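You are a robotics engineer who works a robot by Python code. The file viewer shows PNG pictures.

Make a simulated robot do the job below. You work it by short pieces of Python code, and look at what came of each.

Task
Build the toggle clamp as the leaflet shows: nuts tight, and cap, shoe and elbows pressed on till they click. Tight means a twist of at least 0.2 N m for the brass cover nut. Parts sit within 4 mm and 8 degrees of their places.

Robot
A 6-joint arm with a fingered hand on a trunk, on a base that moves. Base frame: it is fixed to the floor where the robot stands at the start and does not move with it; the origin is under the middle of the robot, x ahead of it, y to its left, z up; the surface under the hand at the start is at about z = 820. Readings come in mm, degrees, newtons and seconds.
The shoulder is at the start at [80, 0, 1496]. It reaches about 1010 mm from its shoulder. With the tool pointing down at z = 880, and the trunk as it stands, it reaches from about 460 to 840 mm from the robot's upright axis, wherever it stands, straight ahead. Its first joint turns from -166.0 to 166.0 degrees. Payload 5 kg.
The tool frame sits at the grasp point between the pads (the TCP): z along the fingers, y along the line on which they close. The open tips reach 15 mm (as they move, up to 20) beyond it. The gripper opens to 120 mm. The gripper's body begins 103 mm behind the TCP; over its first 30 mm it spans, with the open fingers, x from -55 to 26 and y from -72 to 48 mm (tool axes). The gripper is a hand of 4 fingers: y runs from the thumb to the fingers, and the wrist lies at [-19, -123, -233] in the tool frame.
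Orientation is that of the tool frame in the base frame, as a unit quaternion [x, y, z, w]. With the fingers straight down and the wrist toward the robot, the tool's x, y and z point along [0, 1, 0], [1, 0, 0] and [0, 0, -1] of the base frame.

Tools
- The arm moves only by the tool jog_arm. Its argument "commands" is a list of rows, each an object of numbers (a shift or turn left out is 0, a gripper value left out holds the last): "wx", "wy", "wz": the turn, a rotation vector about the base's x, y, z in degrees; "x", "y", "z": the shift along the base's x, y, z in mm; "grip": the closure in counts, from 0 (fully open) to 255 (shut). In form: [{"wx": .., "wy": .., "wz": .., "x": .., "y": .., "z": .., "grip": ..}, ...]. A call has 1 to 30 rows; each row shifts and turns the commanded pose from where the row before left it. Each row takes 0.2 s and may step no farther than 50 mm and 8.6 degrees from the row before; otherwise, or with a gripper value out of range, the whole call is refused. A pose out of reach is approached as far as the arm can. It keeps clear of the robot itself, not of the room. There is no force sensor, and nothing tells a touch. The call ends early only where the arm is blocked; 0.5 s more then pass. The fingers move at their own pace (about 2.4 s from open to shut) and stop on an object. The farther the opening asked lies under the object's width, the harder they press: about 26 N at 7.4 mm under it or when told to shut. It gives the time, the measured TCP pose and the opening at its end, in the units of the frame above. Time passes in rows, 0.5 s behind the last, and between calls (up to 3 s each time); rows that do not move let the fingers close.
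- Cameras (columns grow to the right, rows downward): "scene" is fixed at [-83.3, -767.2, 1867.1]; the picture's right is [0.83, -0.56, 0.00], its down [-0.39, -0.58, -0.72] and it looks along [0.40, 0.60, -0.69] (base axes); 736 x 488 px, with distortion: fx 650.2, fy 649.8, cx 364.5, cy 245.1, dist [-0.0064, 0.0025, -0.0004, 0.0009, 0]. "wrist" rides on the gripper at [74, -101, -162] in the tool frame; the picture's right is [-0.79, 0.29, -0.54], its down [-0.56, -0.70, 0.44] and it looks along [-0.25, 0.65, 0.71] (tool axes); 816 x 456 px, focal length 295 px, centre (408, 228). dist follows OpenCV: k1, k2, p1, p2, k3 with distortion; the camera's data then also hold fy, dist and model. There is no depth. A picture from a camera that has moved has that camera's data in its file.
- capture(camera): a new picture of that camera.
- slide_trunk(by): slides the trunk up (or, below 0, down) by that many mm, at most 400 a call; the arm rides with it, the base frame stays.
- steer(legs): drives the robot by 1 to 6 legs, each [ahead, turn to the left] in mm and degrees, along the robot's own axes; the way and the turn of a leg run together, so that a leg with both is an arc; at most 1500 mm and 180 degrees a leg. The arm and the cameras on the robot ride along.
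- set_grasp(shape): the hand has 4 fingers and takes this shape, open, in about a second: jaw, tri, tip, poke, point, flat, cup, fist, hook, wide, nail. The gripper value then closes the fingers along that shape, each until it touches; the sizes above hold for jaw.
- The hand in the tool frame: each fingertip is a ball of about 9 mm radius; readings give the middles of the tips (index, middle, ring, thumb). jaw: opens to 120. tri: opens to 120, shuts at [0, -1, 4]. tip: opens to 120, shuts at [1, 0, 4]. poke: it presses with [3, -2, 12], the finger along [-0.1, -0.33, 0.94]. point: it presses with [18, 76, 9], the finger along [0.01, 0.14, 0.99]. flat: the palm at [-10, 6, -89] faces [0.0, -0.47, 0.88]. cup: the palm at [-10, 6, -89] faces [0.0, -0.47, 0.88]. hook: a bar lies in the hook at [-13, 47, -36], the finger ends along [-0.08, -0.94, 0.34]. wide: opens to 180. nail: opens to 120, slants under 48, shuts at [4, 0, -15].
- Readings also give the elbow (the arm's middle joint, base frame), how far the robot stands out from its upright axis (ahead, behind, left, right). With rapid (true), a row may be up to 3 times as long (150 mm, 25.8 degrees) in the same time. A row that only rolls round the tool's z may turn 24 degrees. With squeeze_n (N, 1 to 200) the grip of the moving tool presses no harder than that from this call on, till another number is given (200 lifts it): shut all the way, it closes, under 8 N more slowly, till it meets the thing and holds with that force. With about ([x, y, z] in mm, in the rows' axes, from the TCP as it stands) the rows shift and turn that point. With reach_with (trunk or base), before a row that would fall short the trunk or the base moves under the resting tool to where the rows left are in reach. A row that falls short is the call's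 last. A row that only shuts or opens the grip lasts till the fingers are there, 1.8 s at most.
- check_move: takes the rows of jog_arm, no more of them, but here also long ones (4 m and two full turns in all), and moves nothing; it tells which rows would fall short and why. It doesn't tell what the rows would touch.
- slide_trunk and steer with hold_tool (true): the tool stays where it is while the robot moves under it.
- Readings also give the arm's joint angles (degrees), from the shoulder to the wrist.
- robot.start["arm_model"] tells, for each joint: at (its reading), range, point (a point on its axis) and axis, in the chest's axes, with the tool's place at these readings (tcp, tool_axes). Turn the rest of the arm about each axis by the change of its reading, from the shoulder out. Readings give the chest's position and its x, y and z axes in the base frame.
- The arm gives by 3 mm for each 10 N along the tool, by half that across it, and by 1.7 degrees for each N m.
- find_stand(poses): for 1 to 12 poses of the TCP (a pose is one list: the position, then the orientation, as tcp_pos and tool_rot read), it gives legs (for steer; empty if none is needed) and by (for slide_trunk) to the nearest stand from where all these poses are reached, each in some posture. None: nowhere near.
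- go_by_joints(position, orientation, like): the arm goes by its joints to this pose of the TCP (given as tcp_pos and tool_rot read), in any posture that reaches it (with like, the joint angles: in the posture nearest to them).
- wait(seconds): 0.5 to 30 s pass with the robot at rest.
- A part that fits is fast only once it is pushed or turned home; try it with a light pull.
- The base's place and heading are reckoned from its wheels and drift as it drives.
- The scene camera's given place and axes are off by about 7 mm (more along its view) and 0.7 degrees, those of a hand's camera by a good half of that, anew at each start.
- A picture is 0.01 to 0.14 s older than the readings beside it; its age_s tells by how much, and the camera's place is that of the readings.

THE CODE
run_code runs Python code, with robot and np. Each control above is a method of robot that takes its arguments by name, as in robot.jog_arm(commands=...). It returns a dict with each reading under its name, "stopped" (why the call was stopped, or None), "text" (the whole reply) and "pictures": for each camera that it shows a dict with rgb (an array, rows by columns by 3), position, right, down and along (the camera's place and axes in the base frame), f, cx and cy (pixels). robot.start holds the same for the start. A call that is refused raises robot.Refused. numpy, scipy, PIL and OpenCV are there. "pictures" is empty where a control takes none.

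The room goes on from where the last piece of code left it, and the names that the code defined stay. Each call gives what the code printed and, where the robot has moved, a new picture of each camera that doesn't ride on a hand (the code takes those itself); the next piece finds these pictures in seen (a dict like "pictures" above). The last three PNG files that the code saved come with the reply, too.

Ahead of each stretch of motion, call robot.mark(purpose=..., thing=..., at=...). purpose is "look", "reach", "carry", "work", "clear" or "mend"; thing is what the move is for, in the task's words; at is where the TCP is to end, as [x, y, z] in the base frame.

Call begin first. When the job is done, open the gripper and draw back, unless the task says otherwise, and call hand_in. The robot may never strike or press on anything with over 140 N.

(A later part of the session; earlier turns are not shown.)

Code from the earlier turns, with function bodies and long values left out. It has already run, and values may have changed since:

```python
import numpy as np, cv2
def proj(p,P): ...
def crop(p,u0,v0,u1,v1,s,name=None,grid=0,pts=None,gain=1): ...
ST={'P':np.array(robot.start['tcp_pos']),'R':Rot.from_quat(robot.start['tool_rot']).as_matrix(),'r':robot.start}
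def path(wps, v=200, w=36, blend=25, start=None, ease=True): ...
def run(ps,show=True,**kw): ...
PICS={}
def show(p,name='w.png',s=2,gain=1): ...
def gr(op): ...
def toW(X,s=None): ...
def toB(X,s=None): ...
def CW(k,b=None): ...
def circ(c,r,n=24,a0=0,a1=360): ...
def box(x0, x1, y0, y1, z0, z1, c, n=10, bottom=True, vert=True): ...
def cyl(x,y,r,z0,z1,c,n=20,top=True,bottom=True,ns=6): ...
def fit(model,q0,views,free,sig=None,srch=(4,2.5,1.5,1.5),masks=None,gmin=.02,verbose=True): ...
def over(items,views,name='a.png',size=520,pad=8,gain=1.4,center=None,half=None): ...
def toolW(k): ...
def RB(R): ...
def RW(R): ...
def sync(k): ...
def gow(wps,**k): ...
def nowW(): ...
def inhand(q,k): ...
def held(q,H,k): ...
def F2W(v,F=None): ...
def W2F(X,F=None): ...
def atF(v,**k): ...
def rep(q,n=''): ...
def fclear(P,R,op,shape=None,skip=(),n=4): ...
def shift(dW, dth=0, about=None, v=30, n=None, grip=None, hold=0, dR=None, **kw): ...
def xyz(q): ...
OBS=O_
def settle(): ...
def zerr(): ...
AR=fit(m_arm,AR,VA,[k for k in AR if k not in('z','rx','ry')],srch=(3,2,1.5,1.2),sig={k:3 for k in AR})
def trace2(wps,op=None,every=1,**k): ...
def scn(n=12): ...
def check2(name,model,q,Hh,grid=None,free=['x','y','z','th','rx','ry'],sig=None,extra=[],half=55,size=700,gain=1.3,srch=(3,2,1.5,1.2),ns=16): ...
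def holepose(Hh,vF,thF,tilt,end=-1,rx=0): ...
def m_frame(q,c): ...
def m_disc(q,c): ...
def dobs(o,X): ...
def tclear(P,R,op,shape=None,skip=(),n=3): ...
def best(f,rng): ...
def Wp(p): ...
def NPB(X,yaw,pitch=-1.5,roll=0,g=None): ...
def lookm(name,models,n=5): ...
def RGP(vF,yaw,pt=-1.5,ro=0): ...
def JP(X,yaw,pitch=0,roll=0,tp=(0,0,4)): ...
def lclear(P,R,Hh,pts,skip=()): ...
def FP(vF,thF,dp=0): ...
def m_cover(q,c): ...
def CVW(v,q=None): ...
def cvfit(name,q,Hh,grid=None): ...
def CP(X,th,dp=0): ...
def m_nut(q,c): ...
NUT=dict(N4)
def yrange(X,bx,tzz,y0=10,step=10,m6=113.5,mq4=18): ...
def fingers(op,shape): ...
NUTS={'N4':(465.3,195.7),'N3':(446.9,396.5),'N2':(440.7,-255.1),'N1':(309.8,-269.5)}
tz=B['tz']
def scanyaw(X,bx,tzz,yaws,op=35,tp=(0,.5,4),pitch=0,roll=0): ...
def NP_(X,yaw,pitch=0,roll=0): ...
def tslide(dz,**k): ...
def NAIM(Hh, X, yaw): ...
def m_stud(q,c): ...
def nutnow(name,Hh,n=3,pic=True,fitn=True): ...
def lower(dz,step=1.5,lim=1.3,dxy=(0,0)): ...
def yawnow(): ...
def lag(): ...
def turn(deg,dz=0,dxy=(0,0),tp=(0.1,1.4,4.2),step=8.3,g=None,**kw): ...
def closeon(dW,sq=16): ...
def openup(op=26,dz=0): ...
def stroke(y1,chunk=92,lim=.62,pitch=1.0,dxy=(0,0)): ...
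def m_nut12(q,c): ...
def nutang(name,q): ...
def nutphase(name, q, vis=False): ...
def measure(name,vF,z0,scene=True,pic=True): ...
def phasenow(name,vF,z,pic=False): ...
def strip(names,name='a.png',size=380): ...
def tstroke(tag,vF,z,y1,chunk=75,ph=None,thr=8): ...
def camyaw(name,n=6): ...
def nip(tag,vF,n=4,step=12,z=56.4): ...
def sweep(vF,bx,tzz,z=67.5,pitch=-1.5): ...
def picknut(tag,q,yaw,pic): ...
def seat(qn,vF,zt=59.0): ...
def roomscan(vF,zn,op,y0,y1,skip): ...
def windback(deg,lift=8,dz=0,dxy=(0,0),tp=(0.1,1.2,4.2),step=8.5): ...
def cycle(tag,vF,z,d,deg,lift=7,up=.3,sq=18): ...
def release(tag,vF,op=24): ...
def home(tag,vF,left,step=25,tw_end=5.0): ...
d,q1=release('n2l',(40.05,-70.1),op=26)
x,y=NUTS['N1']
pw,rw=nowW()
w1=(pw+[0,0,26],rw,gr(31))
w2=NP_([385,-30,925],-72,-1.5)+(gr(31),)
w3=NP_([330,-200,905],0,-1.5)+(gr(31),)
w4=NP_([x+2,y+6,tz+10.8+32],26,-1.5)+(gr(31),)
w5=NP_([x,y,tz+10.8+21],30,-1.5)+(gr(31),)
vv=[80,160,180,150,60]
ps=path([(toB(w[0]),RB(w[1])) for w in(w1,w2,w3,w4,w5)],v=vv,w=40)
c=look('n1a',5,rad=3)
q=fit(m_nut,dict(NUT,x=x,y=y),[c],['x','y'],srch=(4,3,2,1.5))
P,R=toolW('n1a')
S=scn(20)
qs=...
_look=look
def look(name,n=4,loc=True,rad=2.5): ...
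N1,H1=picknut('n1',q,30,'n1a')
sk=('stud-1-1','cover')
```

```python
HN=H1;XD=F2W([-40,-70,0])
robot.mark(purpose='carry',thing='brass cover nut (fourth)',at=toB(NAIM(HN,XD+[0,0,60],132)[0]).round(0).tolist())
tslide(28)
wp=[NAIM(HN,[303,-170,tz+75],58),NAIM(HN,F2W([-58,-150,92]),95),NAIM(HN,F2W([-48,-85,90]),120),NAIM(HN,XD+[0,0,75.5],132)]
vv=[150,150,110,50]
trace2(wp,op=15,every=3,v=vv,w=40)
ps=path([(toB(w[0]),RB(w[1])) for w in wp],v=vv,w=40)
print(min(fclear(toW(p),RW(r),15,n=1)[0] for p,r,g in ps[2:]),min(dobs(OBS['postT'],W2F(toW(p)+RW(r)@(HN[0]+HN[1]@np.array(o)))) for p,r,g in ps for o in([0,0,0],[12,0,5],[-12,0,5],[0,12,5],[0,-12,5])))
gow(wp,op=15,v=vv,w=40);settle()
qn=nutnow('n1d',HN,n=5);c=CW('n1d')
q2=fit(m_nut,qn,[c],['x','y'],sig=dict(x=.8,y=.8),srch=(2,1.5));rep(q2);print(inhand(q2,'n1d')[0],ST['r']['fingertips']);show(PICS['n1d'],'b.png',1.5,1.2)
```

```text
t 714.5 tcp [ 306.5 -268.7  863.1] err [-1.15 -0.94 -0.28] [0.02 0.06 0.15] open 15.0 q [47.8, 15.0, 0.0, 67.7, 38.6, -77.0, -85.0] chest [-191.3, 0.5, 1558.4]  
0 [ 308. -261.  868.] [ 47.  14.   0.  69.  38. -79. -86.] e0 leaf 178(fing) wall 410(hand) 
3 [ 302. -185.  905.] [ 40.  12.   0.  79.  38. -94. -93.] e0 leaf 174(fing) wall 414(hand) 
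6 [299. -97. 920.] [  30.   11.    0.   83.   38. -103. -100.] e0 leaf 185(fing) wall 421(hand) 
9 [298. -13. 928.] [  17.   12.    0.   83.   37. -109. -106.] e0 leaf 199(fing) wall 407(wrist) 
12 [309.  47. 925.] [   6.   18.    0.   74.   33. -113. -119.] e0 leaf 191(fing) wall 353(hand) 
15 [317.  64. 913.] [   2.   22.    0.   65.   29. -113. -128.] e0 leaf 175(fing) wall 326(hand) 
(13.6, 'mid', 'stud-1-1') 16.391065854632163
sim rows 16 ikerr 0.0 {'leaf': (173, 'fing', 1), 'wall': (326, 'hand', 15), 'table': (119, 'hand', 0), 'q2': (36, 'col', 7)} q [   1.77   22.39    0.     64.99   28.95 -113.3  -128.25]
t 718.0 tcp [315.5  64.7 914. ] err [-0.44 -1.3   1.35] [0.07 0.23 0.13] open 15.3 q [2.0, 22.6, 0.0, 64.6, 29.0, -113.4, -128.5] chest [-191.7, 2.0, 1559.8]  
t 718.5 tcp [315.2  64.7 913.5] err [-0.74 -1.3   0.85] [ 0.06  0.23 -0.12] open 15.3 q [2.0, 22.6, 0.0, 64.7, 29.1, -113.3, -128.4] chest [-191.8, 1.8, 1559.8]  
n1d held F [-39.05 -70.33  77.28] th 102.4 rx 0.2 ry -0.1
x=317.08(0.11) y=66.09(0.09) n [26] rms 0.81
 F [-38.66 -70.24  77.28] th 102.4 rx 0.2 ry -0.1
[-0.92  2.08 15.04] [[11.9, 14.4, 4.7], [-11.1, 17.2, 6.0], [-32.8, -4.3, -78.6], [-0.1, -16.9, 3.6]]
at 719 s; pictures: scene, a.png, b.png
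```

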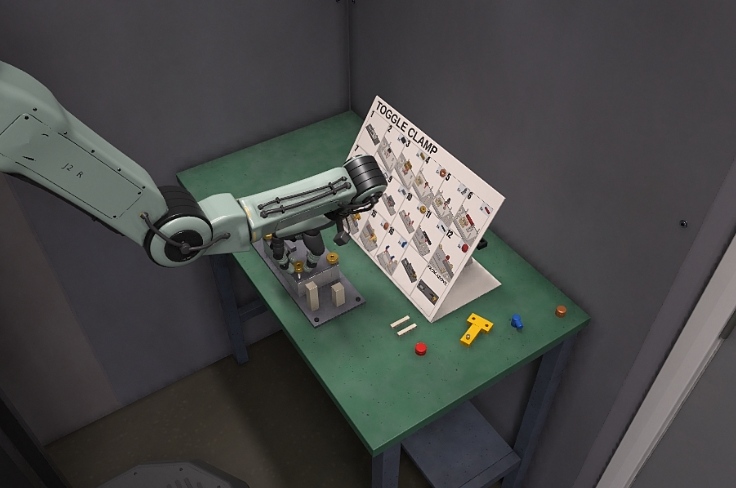

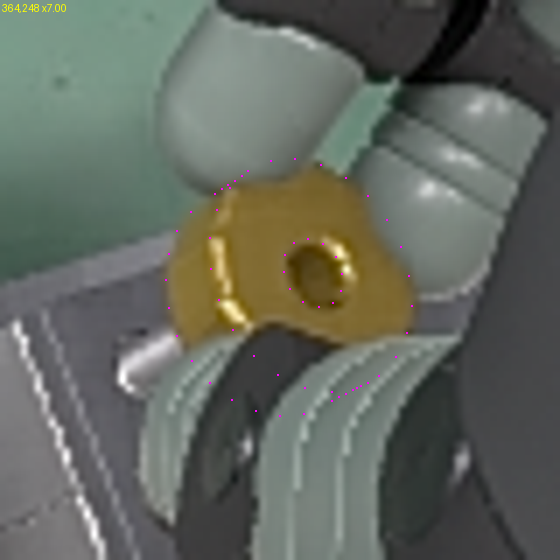

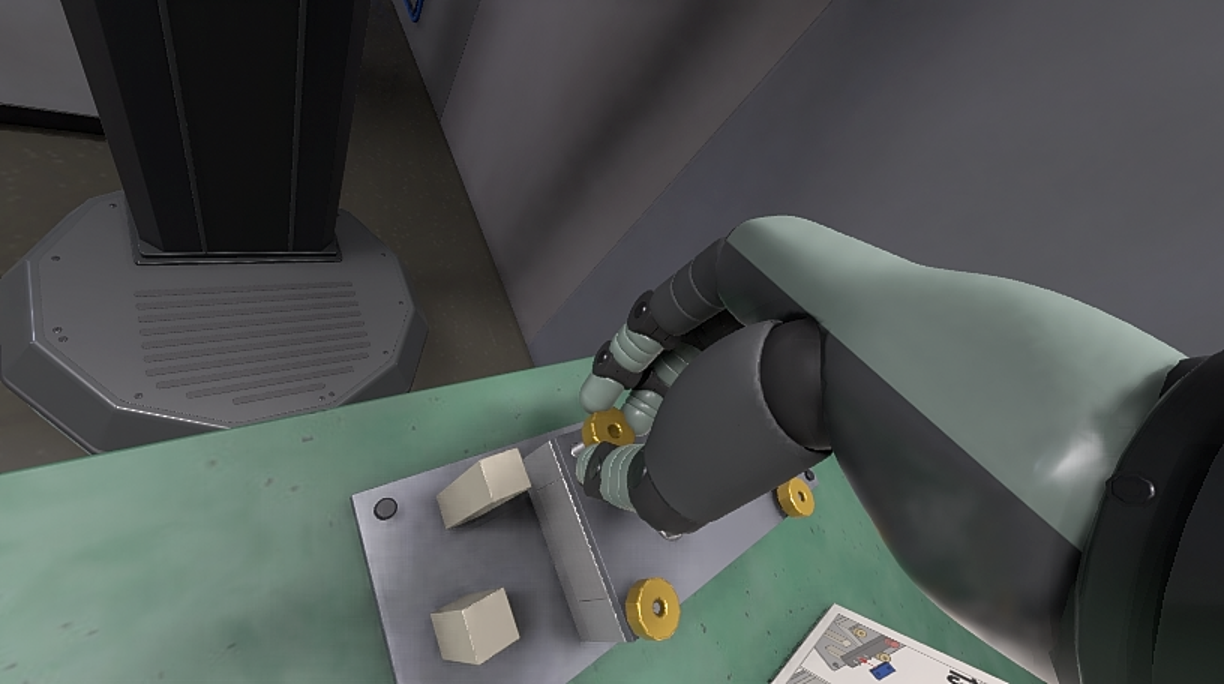

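```python
HN=(np.array([-.75,1.95,14.85]),H1[1]);qn=held(NUT,HN,'n1d');rep(qn)
shift(F2W([-40.05,-70.05,71.5])-xyz(qn),dth=4,about=toW(ST['P'])+RW(ST['R'])@HN[0],v=25);settle()
qn=nutnow('n1e',HN,n=5);c=CW('n1e')
rep(fit(m_stud,atF([-40,-70,56.4],r=2.9,h=13,cr=.7),[c],['x','y'],sig=dict(x=.5,y=.5),srch=(1.5,1.2)))
```

```text
F [-38.69 -70.44  77.47] th 102.4 rx 0.2 ry -0.1
t 719.3 tcp [315.1  65.4 906. ] err [ 0.37 -1.09 -0.68] [ 0.29  0.04 -0.42] open 15.3 q [1.2, 23.5, 0.0, 62.2, 27.5, -113.3, -132.1] chest [-191.7, 1.6, 1559.8]  
t 719.8 tcp [314.9  65.4 906. ] err [ 0.17 -1.09 -0.68] [ 0.29  0.04 -0.42] open 14.9 q [1.2, 23.4, 0.0, 62.2, 27.5, -113.3, -132.0] chest [-191.7, 1.7, 1559.8]  
n1e held F [-39.66 -69.48  71.2 ] th 106.1 rx 0.1 ry -0.2
x=315.73(0.08) y=66.28(0.17) n [28] rms 0.84
 F [-40.01 -70.07  56.4 ] th 0.0 rx 0.0 ry 0.0
at 720 s; pictures: scene, a.png
```

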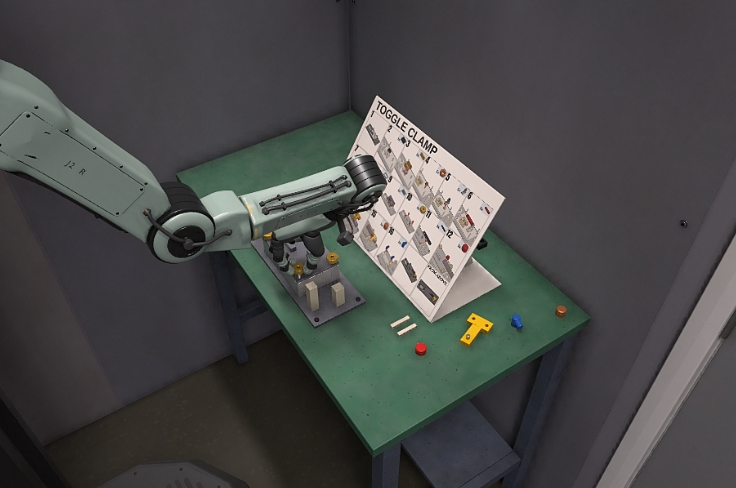

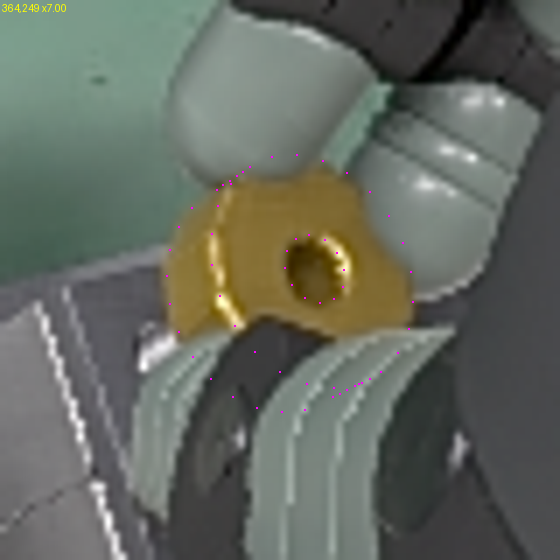

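```python
q2=fit(m_nut,qn,[c],['x','y'],sig=dict(x=.8,y=.8),srch=(2,1.5));rep(q2)
qm=dict(qn,x=(qn['x']+q2['x'])/2,y=(qn['y']+q2['y'])/2)
print(seat(qm,(-40.0,-70.07)))
qn=nutnow('n1f',HN,n=5);c=CW('n1f');rep(fit(m_nut,dict(NUT,**atF([-40,-70.07,60.3])),[c],['z'],srch=(3,2,1.5)))
```

```text
x=316.47(0.09) y=66.42(0.08) n [27] rms 0.67
 F [-39.28 -69.92  71.2 ] th 106.1 rx 0.1 ry -0.2
e 2.4
False
n1f held F [-40.49 -70.34  66.94] th 106.1 rx 0.2 ry -0.2
z=882.18(0.22) n [24] rms 1.02
 F [-40.   -70.07  60.08] th 0.0 rx 0.0 ry 0.0
at 721 s; pictures: scene, a.png
```

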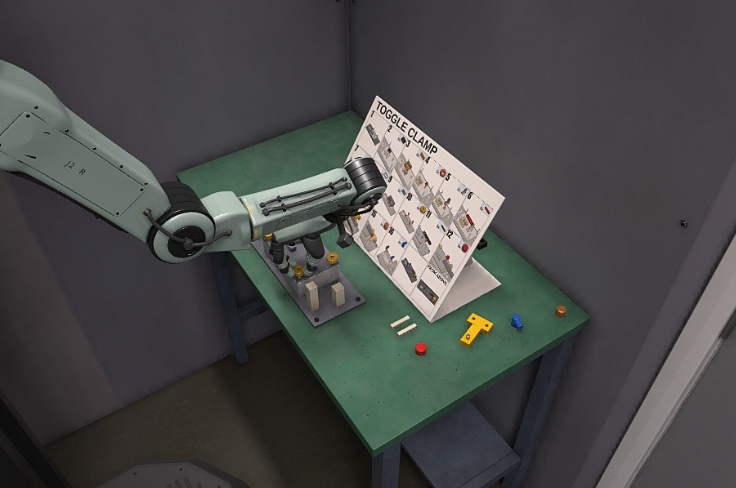

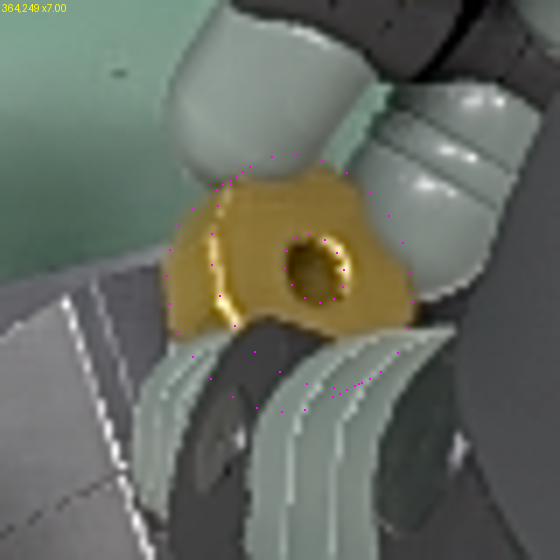

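```python
z0=zerr();shift([.3,.2,-7.8],n=3,show=False);print('e %.1f'%(zerr()-z0),ST['r']['fingertips'])
qn=nutnow('n1g',HN,n=5);c=CW('n1g');rep(fit(m_nut,dict(NUT,**atF([-40,-70.07,60.3])),[c],['z'],srch=(3,2,1.5)))
```

```text
e 2.2 [[10.2, 14.3, 4.6], [-11.5, 16.0, 4.9], [-32.8, -4.3, -78.6], [-0.4, -18.3, 3.2]]
n1g held F [-40.33 -69.82  60.92] th 106.1 rx 0.2 ry -0.2
z=883.25(0.12) n [28] rms 0.97
 F [-40.   -70.07  61.15] th 0.0 rx 0.0 ry 0.0
at 721 s; pictures: scene, a.png
```

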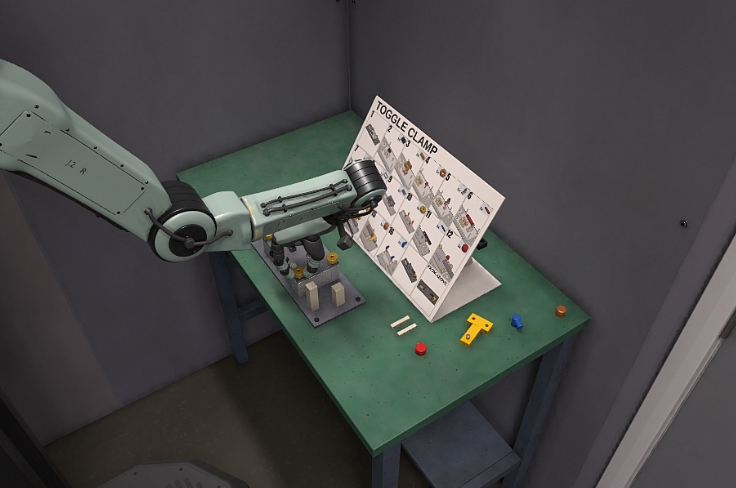

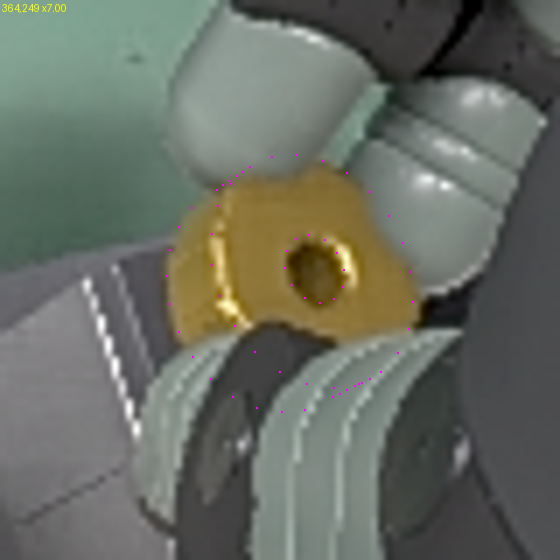

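```python
for zn in(57,60):print(zn,fclear(*NP_(XD+[0,0,zn+10.8],146,-1.5),24,skip=sk,n=1),fclear(*NP_(XD+[0,0,zn+10.8],-110,-1.5),24,skip=sk,n=1))
robot.mark(purpose='work',thing='brass cover nut (fourth)',at=ST['P'].round(0).tolist())
turn(-(yawnow()+110),dz=-.1,tp=(-.4,1.6,4.2))
HN=(np.array([0.1,1.2,14.9]),H1[1])
openup(24);windback(256,lift=6.5,dz=.5)
d,q1=measure('n1h',(-40,-70.07),60.2,scene=False);print(d)
```

```text
57 [(16.8, 'thb1', 'postT')] [(1.8, 'idx1', 'postT')]
60 [(17.8, 'thb2', 'postT')] [(3.6, 'idx2', 'postT')]
yaw -110 z 73.6 err [ 0.4 -1.4  1.7] lag [-0.51  0.02 -0.46] [11.9, 14.1, 4.7] [-11.5, 16.0, 4.9] [-0.4, -18.3, 3.2] op 14.5 [-113.0, 128.4]
wound back to 146 err [-1.1 -1.2  2. ] [-0.9, 25.9, 0.0, 56.4, 22.9, -113.4, -141.7]
n1h held F [-40.19 -69.94  59.19] th 116.4 rx -0.4 ry -0.1
nut z 60.23 phase (np.float64(23.9), np.float64(0.09), 92)
[ 0.19 -0.13  1.04]
at 737 s; pictures: scene, a.png
```

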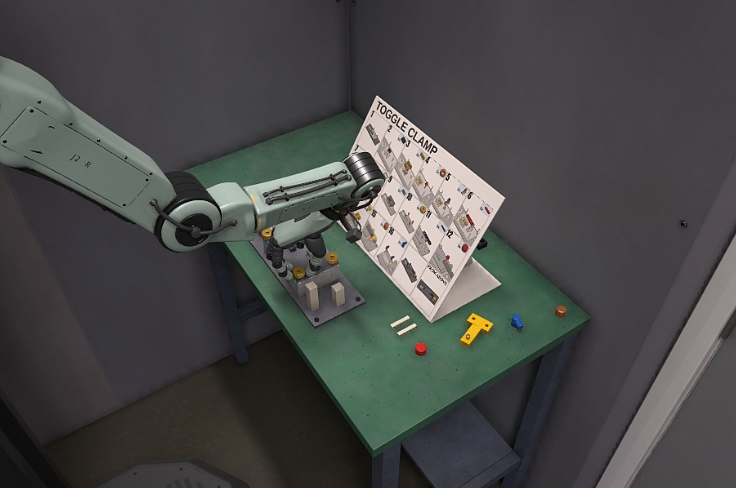

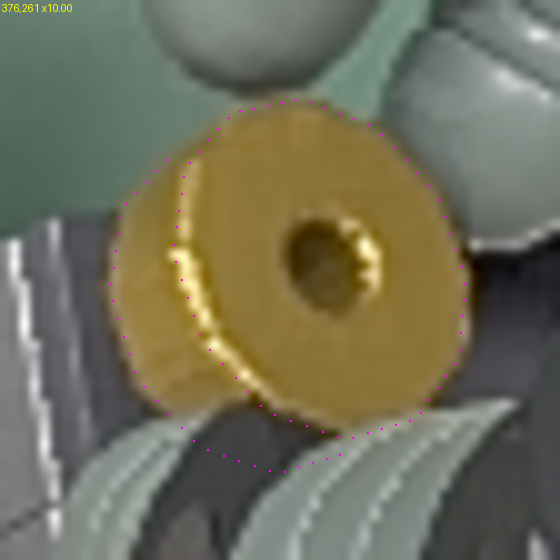

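```python
z=60.2
for k in (1,2,3,4):
    d,z=cycle('n1i%d'%k,(-40,-70.07),z,d,256,lift=6.5,up=0)
    if d is None or np.abs(d).max()>3.5:break
```

```text
closed op 16.2 [[11.6, 16.4, 4.5], [-12.8, 16.1, 3.8], [-33.1, -5.8, -77.0], [-0.4, -18.4, 3.0]] err [-1.1 -1.3  1. ] lag [ 0.29 -0.29 -0.38]
yaw -110 z 74.7 err [-0.4 -1.3  2. ] lag [-0.06 -0.06 -0.46] [11.9, 15.3, 4.5] [-11.6, 17.2, 4.3] [-0.4, -18.4, 3.0] op 14.8 [-112.9, 128.5]
wound back to 146 err [-2.3 -0.2  1.3] [-1.0, 25.9, 0.0, 56.3, 23.0, -113.6, -141.8]
n1i1 held F [-40.52 -69.35  59.29] th 116.6 rx -0.2 ry -0.3
nut z 59.51 phase (np.float64(9.4), np.float64(0.12), 87)
d [ 0.52 -0.72  0.23]
closed op 14.4 [[11.7, 14.9, 4.9], [-11.6, 16.7, 4.0], [-32.8, -6.3, -77.4], [0.0, -17.1, 3.0]] err [-0.8 -1.   0.9] lag [ 0.44 -0.08 -0.28]
yaw -110 z 75.3 err [-1.2  0.3  3.1] lag [-0.19 -0.16 -0.57] [11.0, 13.7, 5.2] [-11.3, 15.6, 4.1] [-0.9, -17.2, 3.2] op 13.1 [-113.0, 128.4]
wound back to 146 err [-1.1  0.5  1.8] [-1.0, 25.9, 0.0, 56.5, 22.9, -113.5, -141.6]
n1i2 held F [-39.99 -69.88  59.72] th 116.5 rx -0.3 ry -0.0
nut z 58.74 phase (np.float64(2.7), np.float64(0.14), 90)
d [-0.01 -0.19 -0.98]
closed op 17.2 [[11.2, 16.5, 4.4], [-12.3, 16.0, 3.7], [-33.4, -6.2, -76.8], [-0.2, -16.8, 2.6]] err [-1.5 -0.6  1.6] lag [ 0.24 -0.19 -0.02]
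yaw -110 z 73.3 err [0.6 0.2 2.8] lag [-0.28 -0.02 -0.35] [10.7, 15.1, 3.9] [-11.8, 15.3, 5.2] [-1.5, -18.6, 2.9] op 14.2 [-112.8, 128.3]
wound back to 146 err [-2.3 -0.8  2.6] [-0.9, 25.9, 0.0, 56.3, 22.7, -113.4, -141.8]
n1i3 held F [-39.96 -70.73  58.29] th 116.5 rx -0.2 ry 0.1
nut z 58.06 phase (np.float64(10.7), np.float64(0.1), 88)
d [-0.03  0.66 -0.22]
closed op 18.8 [[11.1, 15.6, 4.1], [-11.3, 17.3, 3.8], [-33.1, -7.1, -74.6], [1.3, -17.8, 3.2]] err [-2.  -1.5  3.2] lag [ 0.04 -0.3  -0.22]
yaw -110 z 72.8 err [-0.4  0.4  3.2] lag [-0.04  0.05 -0.46] [12.2, 14.8, 4.5] [-12.2, 15.2, 3.7] [-0.5, -17.0, 2.8] op 17.2 [-112.8, 128.5]
wound back to 146 err [-0.4  0.3  4.3] [-0.9, 26.1, 0.0, 56.0, 22.9, -113.5, -141.9]
n1i4 held F [-39.92 -69.84  58.8 ] th 116.4 rx -0.2 ry -0.3
nut z 57.45 phase (np.float64(9.6), np.float64(0.1), 89)
d [-0.08 -0.23 -1.35]
at 808 s; pictures: scene, a.png
```

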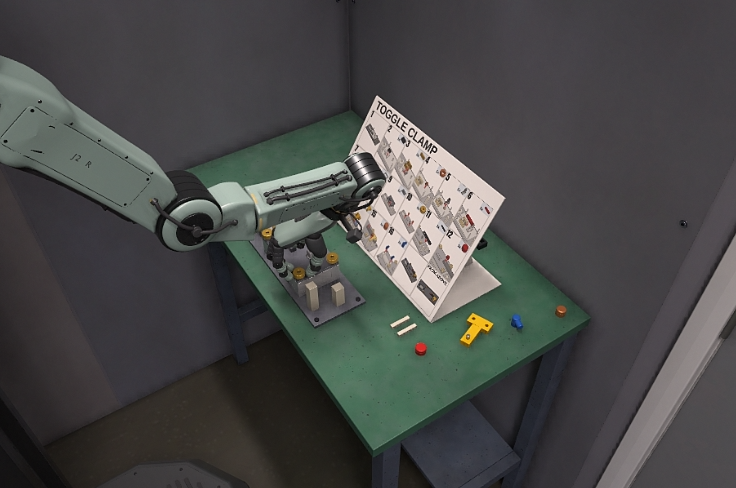

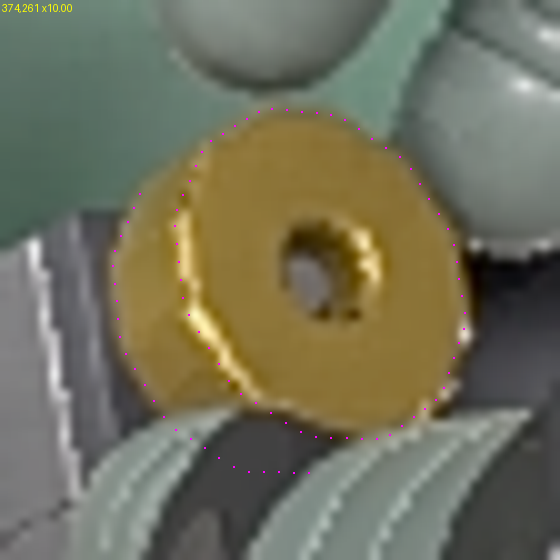

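```python
closeon(d+[0,0,-.2],sq=18);turn(-256,dz=-.8,tp=(0.1,1.2,4.2))
t=ST['r']['fingertips']
openup(24);windback(235,lift=7)
d,q1=measure('n1j',(-40,-70.07),56.7,scene=False);print(d)
```

```text
closed op 14.5 [[12.4, 13.9, 4.8], [-11.9, 16.2, 4.0], [-32.4, -7.2, -71.1], [-0.3, -18.0, 3.2]] err [-1.6 -0.5  1.8] lag [ 0.29 -0.04 -0.12]
yaw -110 z 71.5 err [ 0.2 -0.6  4.3] lag [-0.02  0.16 -0.58] [12.4, 13.7, 4.8] [-12.4, 15.1, 5.0] [0.3, -17.8, 3.1] op 13.1 [-112.6, 128.5]
wound back to 125 err [-0.7 -0.5  4.7] [3.3, 20.9, 0.0, 64.1, 30.9, -108.1, -124.7]
n1j held F [-39.51 -70.73  57.65] th 95.3 rx -0.5 ry -0.2
nut z 57.05 phase (np.float64(22.0), np.float64(0.09), 93)
[-0.48  0.67 -0.6 ]
at 824 s; pictures: scene, a.png
```

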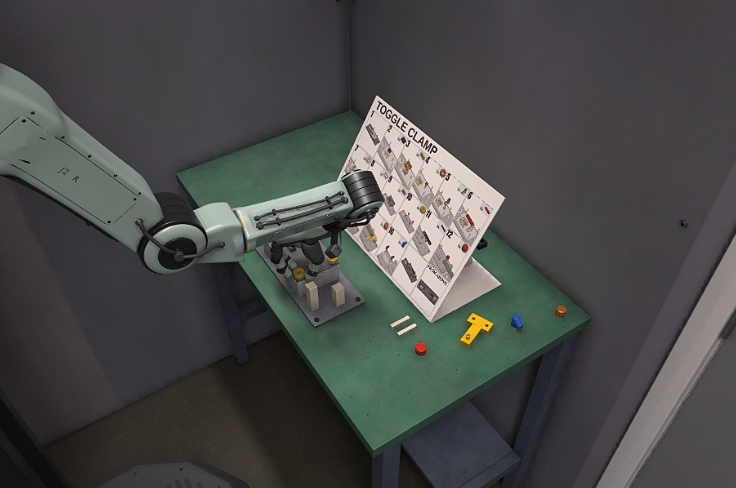

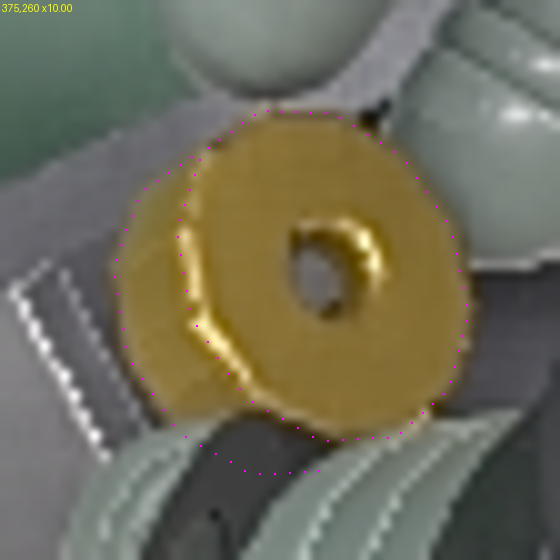

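```python
closeon(d+[0,0,-.3],sq=20)
turn(-50,dz=-.3,tp=(0.1,1.2,4.2))
tw,left=home('n1k',(-40,-70.07),185,step=25)
```

```text
closed op 14.9 [[11.3, 14.8, 3.8], [-11.2, 16.6, 5.2], [-33.3, -6.9, -75.5], [0.4, -18.3, 3.1]] err [-1.4 -0.9  4.4] lag [ 0.26 -0.48 -0.42]
yaw 75 z 71.8 err [-1.3 -0.9  5.8] lag [ 0.26 -0.14 -0.25] [11.9, 15.6, 5.0] [-12.1, 15.7, 5.5] [-1.9, -16.8, 3.0] op 14.1 [-86.8, -84.6]
n1k0 held F [-40.87 -69.97  56.34] th 45.2 rx 0.0 ry -0.1
    thumb 1.9, vision lag -0.32, phase 11, nut in tool [-0.7  1.6  4.2] left 185
yaw 62 z 71.4 err [-0.9 -1.3  5.4] lag [ 0.22 -0.24  0.02] [13.3, 13.6, 3.0] [-11.9, 15.0, 4.7] [-2.3, -16.4, 3.5] op 12.8 [-79.3, -73.8]
n1k1 held F [-40.68 -70.51  56.17] th 32.5 rx -0.1 ry -0.1
    thumb 2.3, vision lag 0.07, phase 4, nut in tool [-0.3  2.1  4.1] left 172
yaw 49 z 71.0 err [-1.7 -0.7  5.1] lag [ 0.26 -0.13 -0.03] [11.9, 13.9, 4.2] [-11.9, 15.0, 4.7] [-2.3, -16.4, 3.5] op 13.1 [-71.4, -61.3]
n1k2 held F [-41.09 -70.2   55.93] th 19.5 rx 0.1 ry -0.0
    thumb 2.3, vision lag 0.03, phase 23, nut in tool [-0.6  2.3  3.8] left 159
yaw 36 z 70.9 err [-1.6 -0.4  5. ] lag [ 0.13 -0.2   0.29] [11.9, 13.9, 4.2] [-11.9, 15.0, 4.7] [-3.0, -15.9, 2.3] op 13.2 [-63.7, -47.0]
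n1k3 held F [-41.21 -69.65  56.19] th 7.1 rx -0.1 ry -0.1
    thumb 3.0, vision lag 0.58, phase 14, nut in tool [-0.9  2.2  4.1] left 146
yaw 23 z 69.7 err [-1.   0.9  3.9] lag [ 0.   -0.24  0.28] [13.1, 12.5, 3.7] [-12.1, 15.7, 3.3] [-3.7, -17.3, 3.4] op 11.7 [-56.9, -29.1]
n1k4 held F [-40.89 -69.38  56.2 ] th -6.1 rx -0.0 ry -0.2
    thumb 3.7, vision lag 0.39, phase 6, nut in tool [-0.9  2.   4.1] left 133
yaw 10 z 69.5 err [-1.1  1.   3.7] lag [0.01 0.06 0.32] [13.1, 12.5, 3.7] [-14.0, 15.2, 4.3] [-3.7, -16.2, 2.7] op 12.7 [-53.4, -7.4]
n1k5 held F [-41.12 -69.35  55.89] th -18.9 rx -0.1 ry -0.1
    thumb 3.7, vision lag 0.61, phase 23, nut in tool [-0.8  2.4  3.8] left 120
yaw -3 z 70.5 err [-0.5  2.2  4.8] lag [0.24 0.01 0.66] [11.0, 13.0, 3.6] [-13.6, 16.0, 4.1] [6.4, -15.2, 3.1] op 13.7 [-54.0, 15.3]
n1k6 held F [-40.75 -68.35  56.13] th -31.7 rx -0.2 ry 0.0
    thumb -6.4, vision lag 0.80, phase 14, nut in tool [-1.6  2.2  4. ] left 107
yaw -28 z 72.2 err [5.7 0.9 6.6] lag [-0.04 -0.71 -0.06] [11.4, 10.6, 3.9] [-13.2, 12.0, 5.6] [14.8, 4.5, -3.3] op 5.5 [-66.3, 53.9]
n1k7 held F [-34.13 -68.54  59.57] th -57.4 rx 0.6 ry -0.1
    thumb -14.8, vision lag 0.09, phase 16, nut in tool [-3.8 -3.1  7.3] left 82
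at 834 s; pictures: scene, a.png
```

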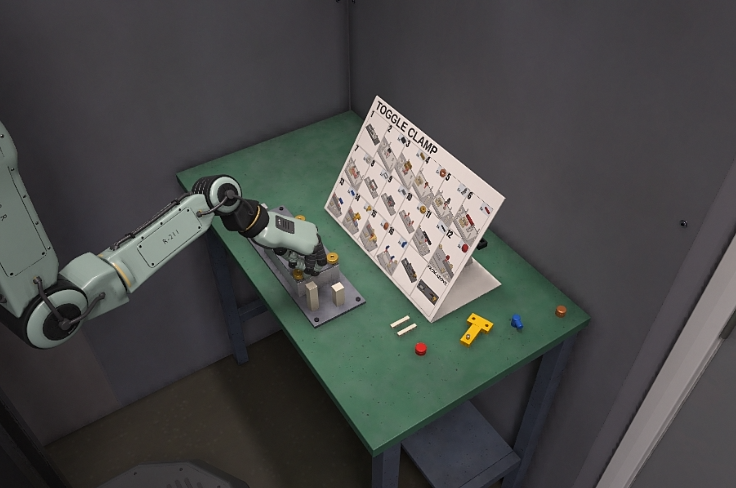

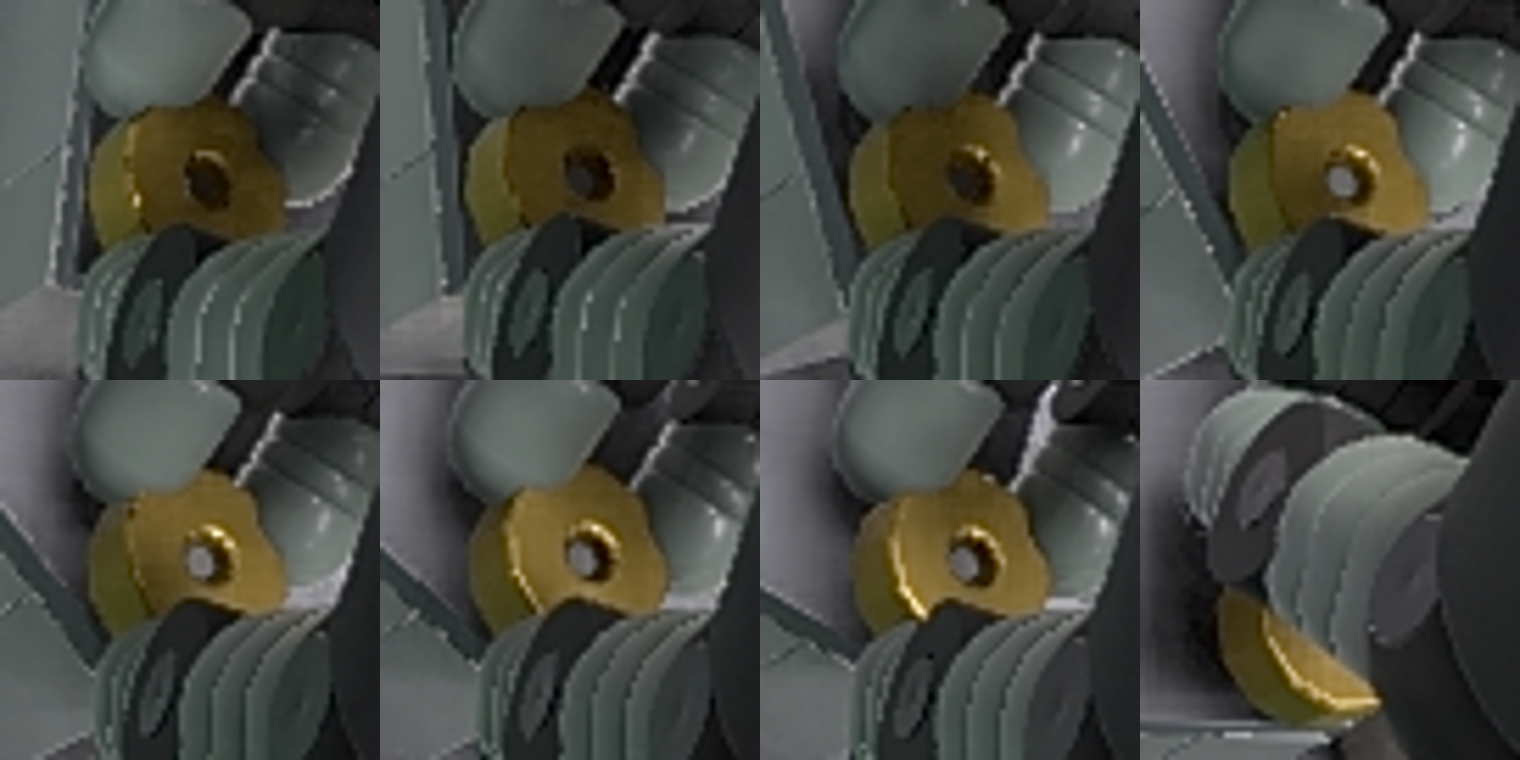

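```python
robot.mark(purpose='clear',thing='brass cover nut (fourth)',at=(ST['P']+[0,0,40]).round(0).tolist())
P,R=ST['P'],ST['R']
run([(P+[0,0,5],R,gr(24)),(P+[0,0,12],R,gr(26)),(P+[0,0,25],R,gr(28)),(P+[0,0,40],R,gr(30))]);settle()
print(ST['r']['fingertips'])
qn=nutnow('n1l',HN,n=6,pic=False);c=CW('n1l')
qq=fit(m_nut,dict(NUT,**atF([-40,-70.07,56.4])),[c],['z'],srch=(2,1.5));rep(qq);qq=fit(m_nut,qq,[c],['x','y'],srch=(1.5,1.2));print(nutphase('n1l',qq))
show(PICS['n1l'],'b.png',1.5,1.2)
S=scn(20);u=proj(S,F2W([0,0,60]));crop(S,u[0]-70,u[1]-60,u[0]+70,u[1]+70,7,'a.png',gain=1.2)
```

```text
t 835.3 tcp [312.   67.8 932.2] err [-1.03 -0.74  4.37] [-0.2   0.   -0.22] open 30.4 q [-19.9, -8.3, 0.0, 106.8, -28.9, -72.8, 50.4] chest [-193.5, 1.9, 1560.0]  
t 835.8 tcp [312.1  67.7 932.1] err [-0.93 -0.84  4.27] [-0.2   0.   -0.22] open 31.1 q [-19.8, -8.3, 0.0, 106.8, -28.8, -72.8, 50.3] chest [-193.0, 1.8, 1560.0]  
[[10.7, 23.9, 4.8], [-11.8, 22.8, 3.7], [-33.6, -8.5, -65.1], [0.9, -24.8, 3.5]]
n1l held F [-40.7  -70.32  96.31] th -57.7 rx -0.4 ry -0.2
z=878.58(0.14) n [48] rms 1.02
 F [-40.   -70.07  56.48] th 0.0 rx 0.0 ry 0.0
x=315.79(0.08) y=66.21(0.08) n [46] rms 0.96
(np.float64(18.0), np.float64(0.05), 134)
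at 836 s; pictures: scene, b.png, a.png
```

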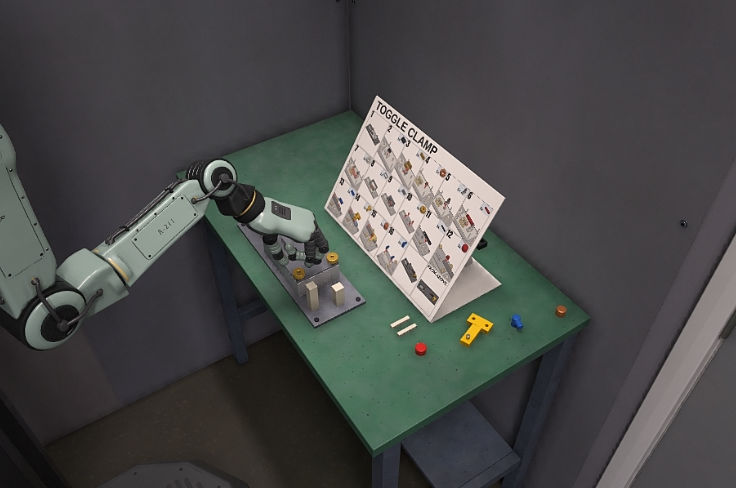

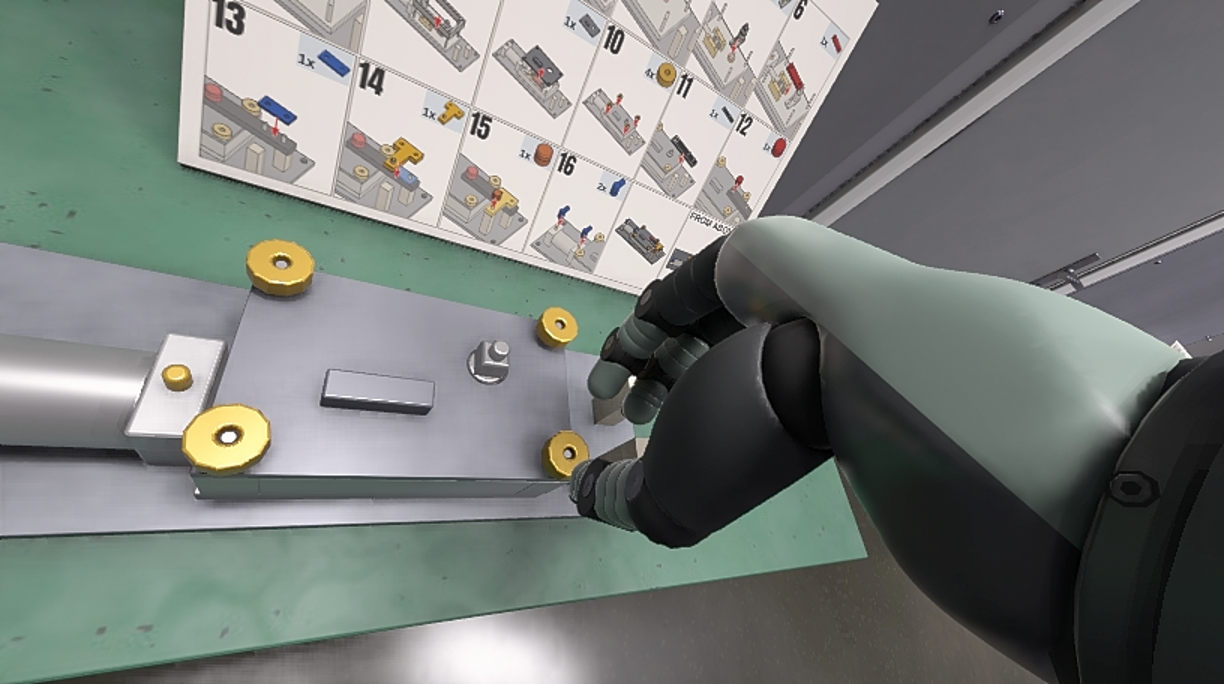

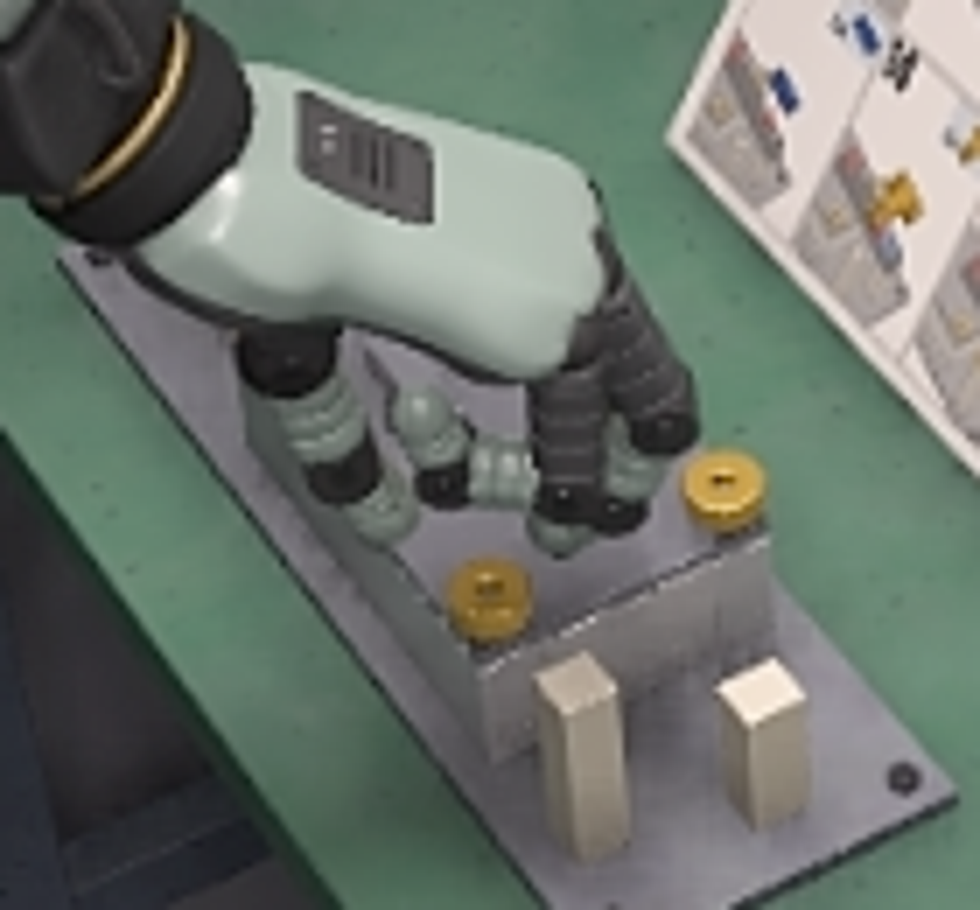

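```python
OBS['nutD']=('c',-40,-70,12.3,71)
for k in list(OBS):
    if k.startswith('stud'):OBS.pop(k)
def m_sq(q,c): return np.r_[box(-q['a'],q['a'],-q['a'],q['a'],0,q['h'],c,n=10),cyl(0,0,q['r'],q['h'],q['h2']-1.2,c,n=12,top=False,ns=5),circ((0,0,q['h2']),q['r']-1,14)]
q0=atF([12.1,-30.1,57.3],a=7.5,h=13.7,h2=21,r=4.3)
SQ0=fit(m_sq,q0,[CW(k) for k in('n4a','n4b','n4e','n3d','tmp0')],['x','y','z','th','a','h','h2','r'],srch=(2,1.5,1.2));rep(SQ0)
SQ1=fit(m_sq,SQ0,[CW('n1l')],['x','y','th'],srch=(2,1.5,1.2));rep(SQ1)
over([(m_sq,SQ0)],[CW(k) for k in('n4a','n4b','n4e','n3d','tmp0','n1l')],size=420,pad=8)
print(AR)
for k in('ck0','ck1','ck2','ck3','ck4'):
    P,R=toolW(k);print(k,P,PICS[k]['read']['chest position'],PICS[k]['read']['joint angles'])
show(PICS['ck1'],'b.png',1.6,1.2);show(PICS['ck3'],'c.png',1.6,1.2)
```

```text
x=368.50(0.03) y=105.99(0.02) z=879.43(0.14) th=0.87(0.17) a=7.55(0.02) h=12.55(0.13) h2=20.69(0.14) r=4.77(0.02) n [92, 82, 95, 98, 92] rms 0.87
 F [ 12.28 -29.73  57.32] th 1.6 rx 0.0 ry 0.0
x=368.67(0.06) y=106.42(0.05) th=0.45(0.74) n [83] rms 0.71
 F [ 12.44 -29.3   57.32] th 1.1 rx 0.0 ry 0.0
{'th': 87.73593311132826, 'rx': 0, 'ry': 0, 'x': 727.3041886017801, 'y': -29.24959063148878, 'z': np.float64(822.0358046808478), 'b': 13.801218797859681, 'L': 119.2533411833472, 'W': 23.866238655198938, 'T': 13.526988809166669, 's': 7.949417294977995, 'p1': 74.63007239659109, 'pd': 29.78379163822872, 'pr': 2.390428923345949, 'ph': 28.646570327097354}
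ck0 [ 622.9  -244.26 1016.15] [61.1, -1.3, 1559.7] [40.0, 18.3, 0.0, 88.8, 36.3, -94.4, -80.5]
ck1 [740.53 114.14 887.65] [60.6, -1.0, 1560.7] [1.2, 35.6, 0.0, 38.0, 40.2, -76.1, -132.5]
ck2 [740.18 151.17 862.8 ] [60.5, -1.1, 1560.7] [-3.8, 40.1, 0.0, 26.1, 39.0, -64.7, -117.2]
ck3 [740.4  151.38 862.56] [60.7, -1.0, 1560.7] [-3.8, 40.1, 0.0, 26.1, 39.1, -64.7, -117.3]
ck4 [ 624.78 -239.54 1015.76] [60.9, -1.5, 1560.7] [39.6, 18.1, 0.0, 89.0, 36.6, -94.1, -80.4]
at 836 s; pictures: a.png, b.png, c.png
```

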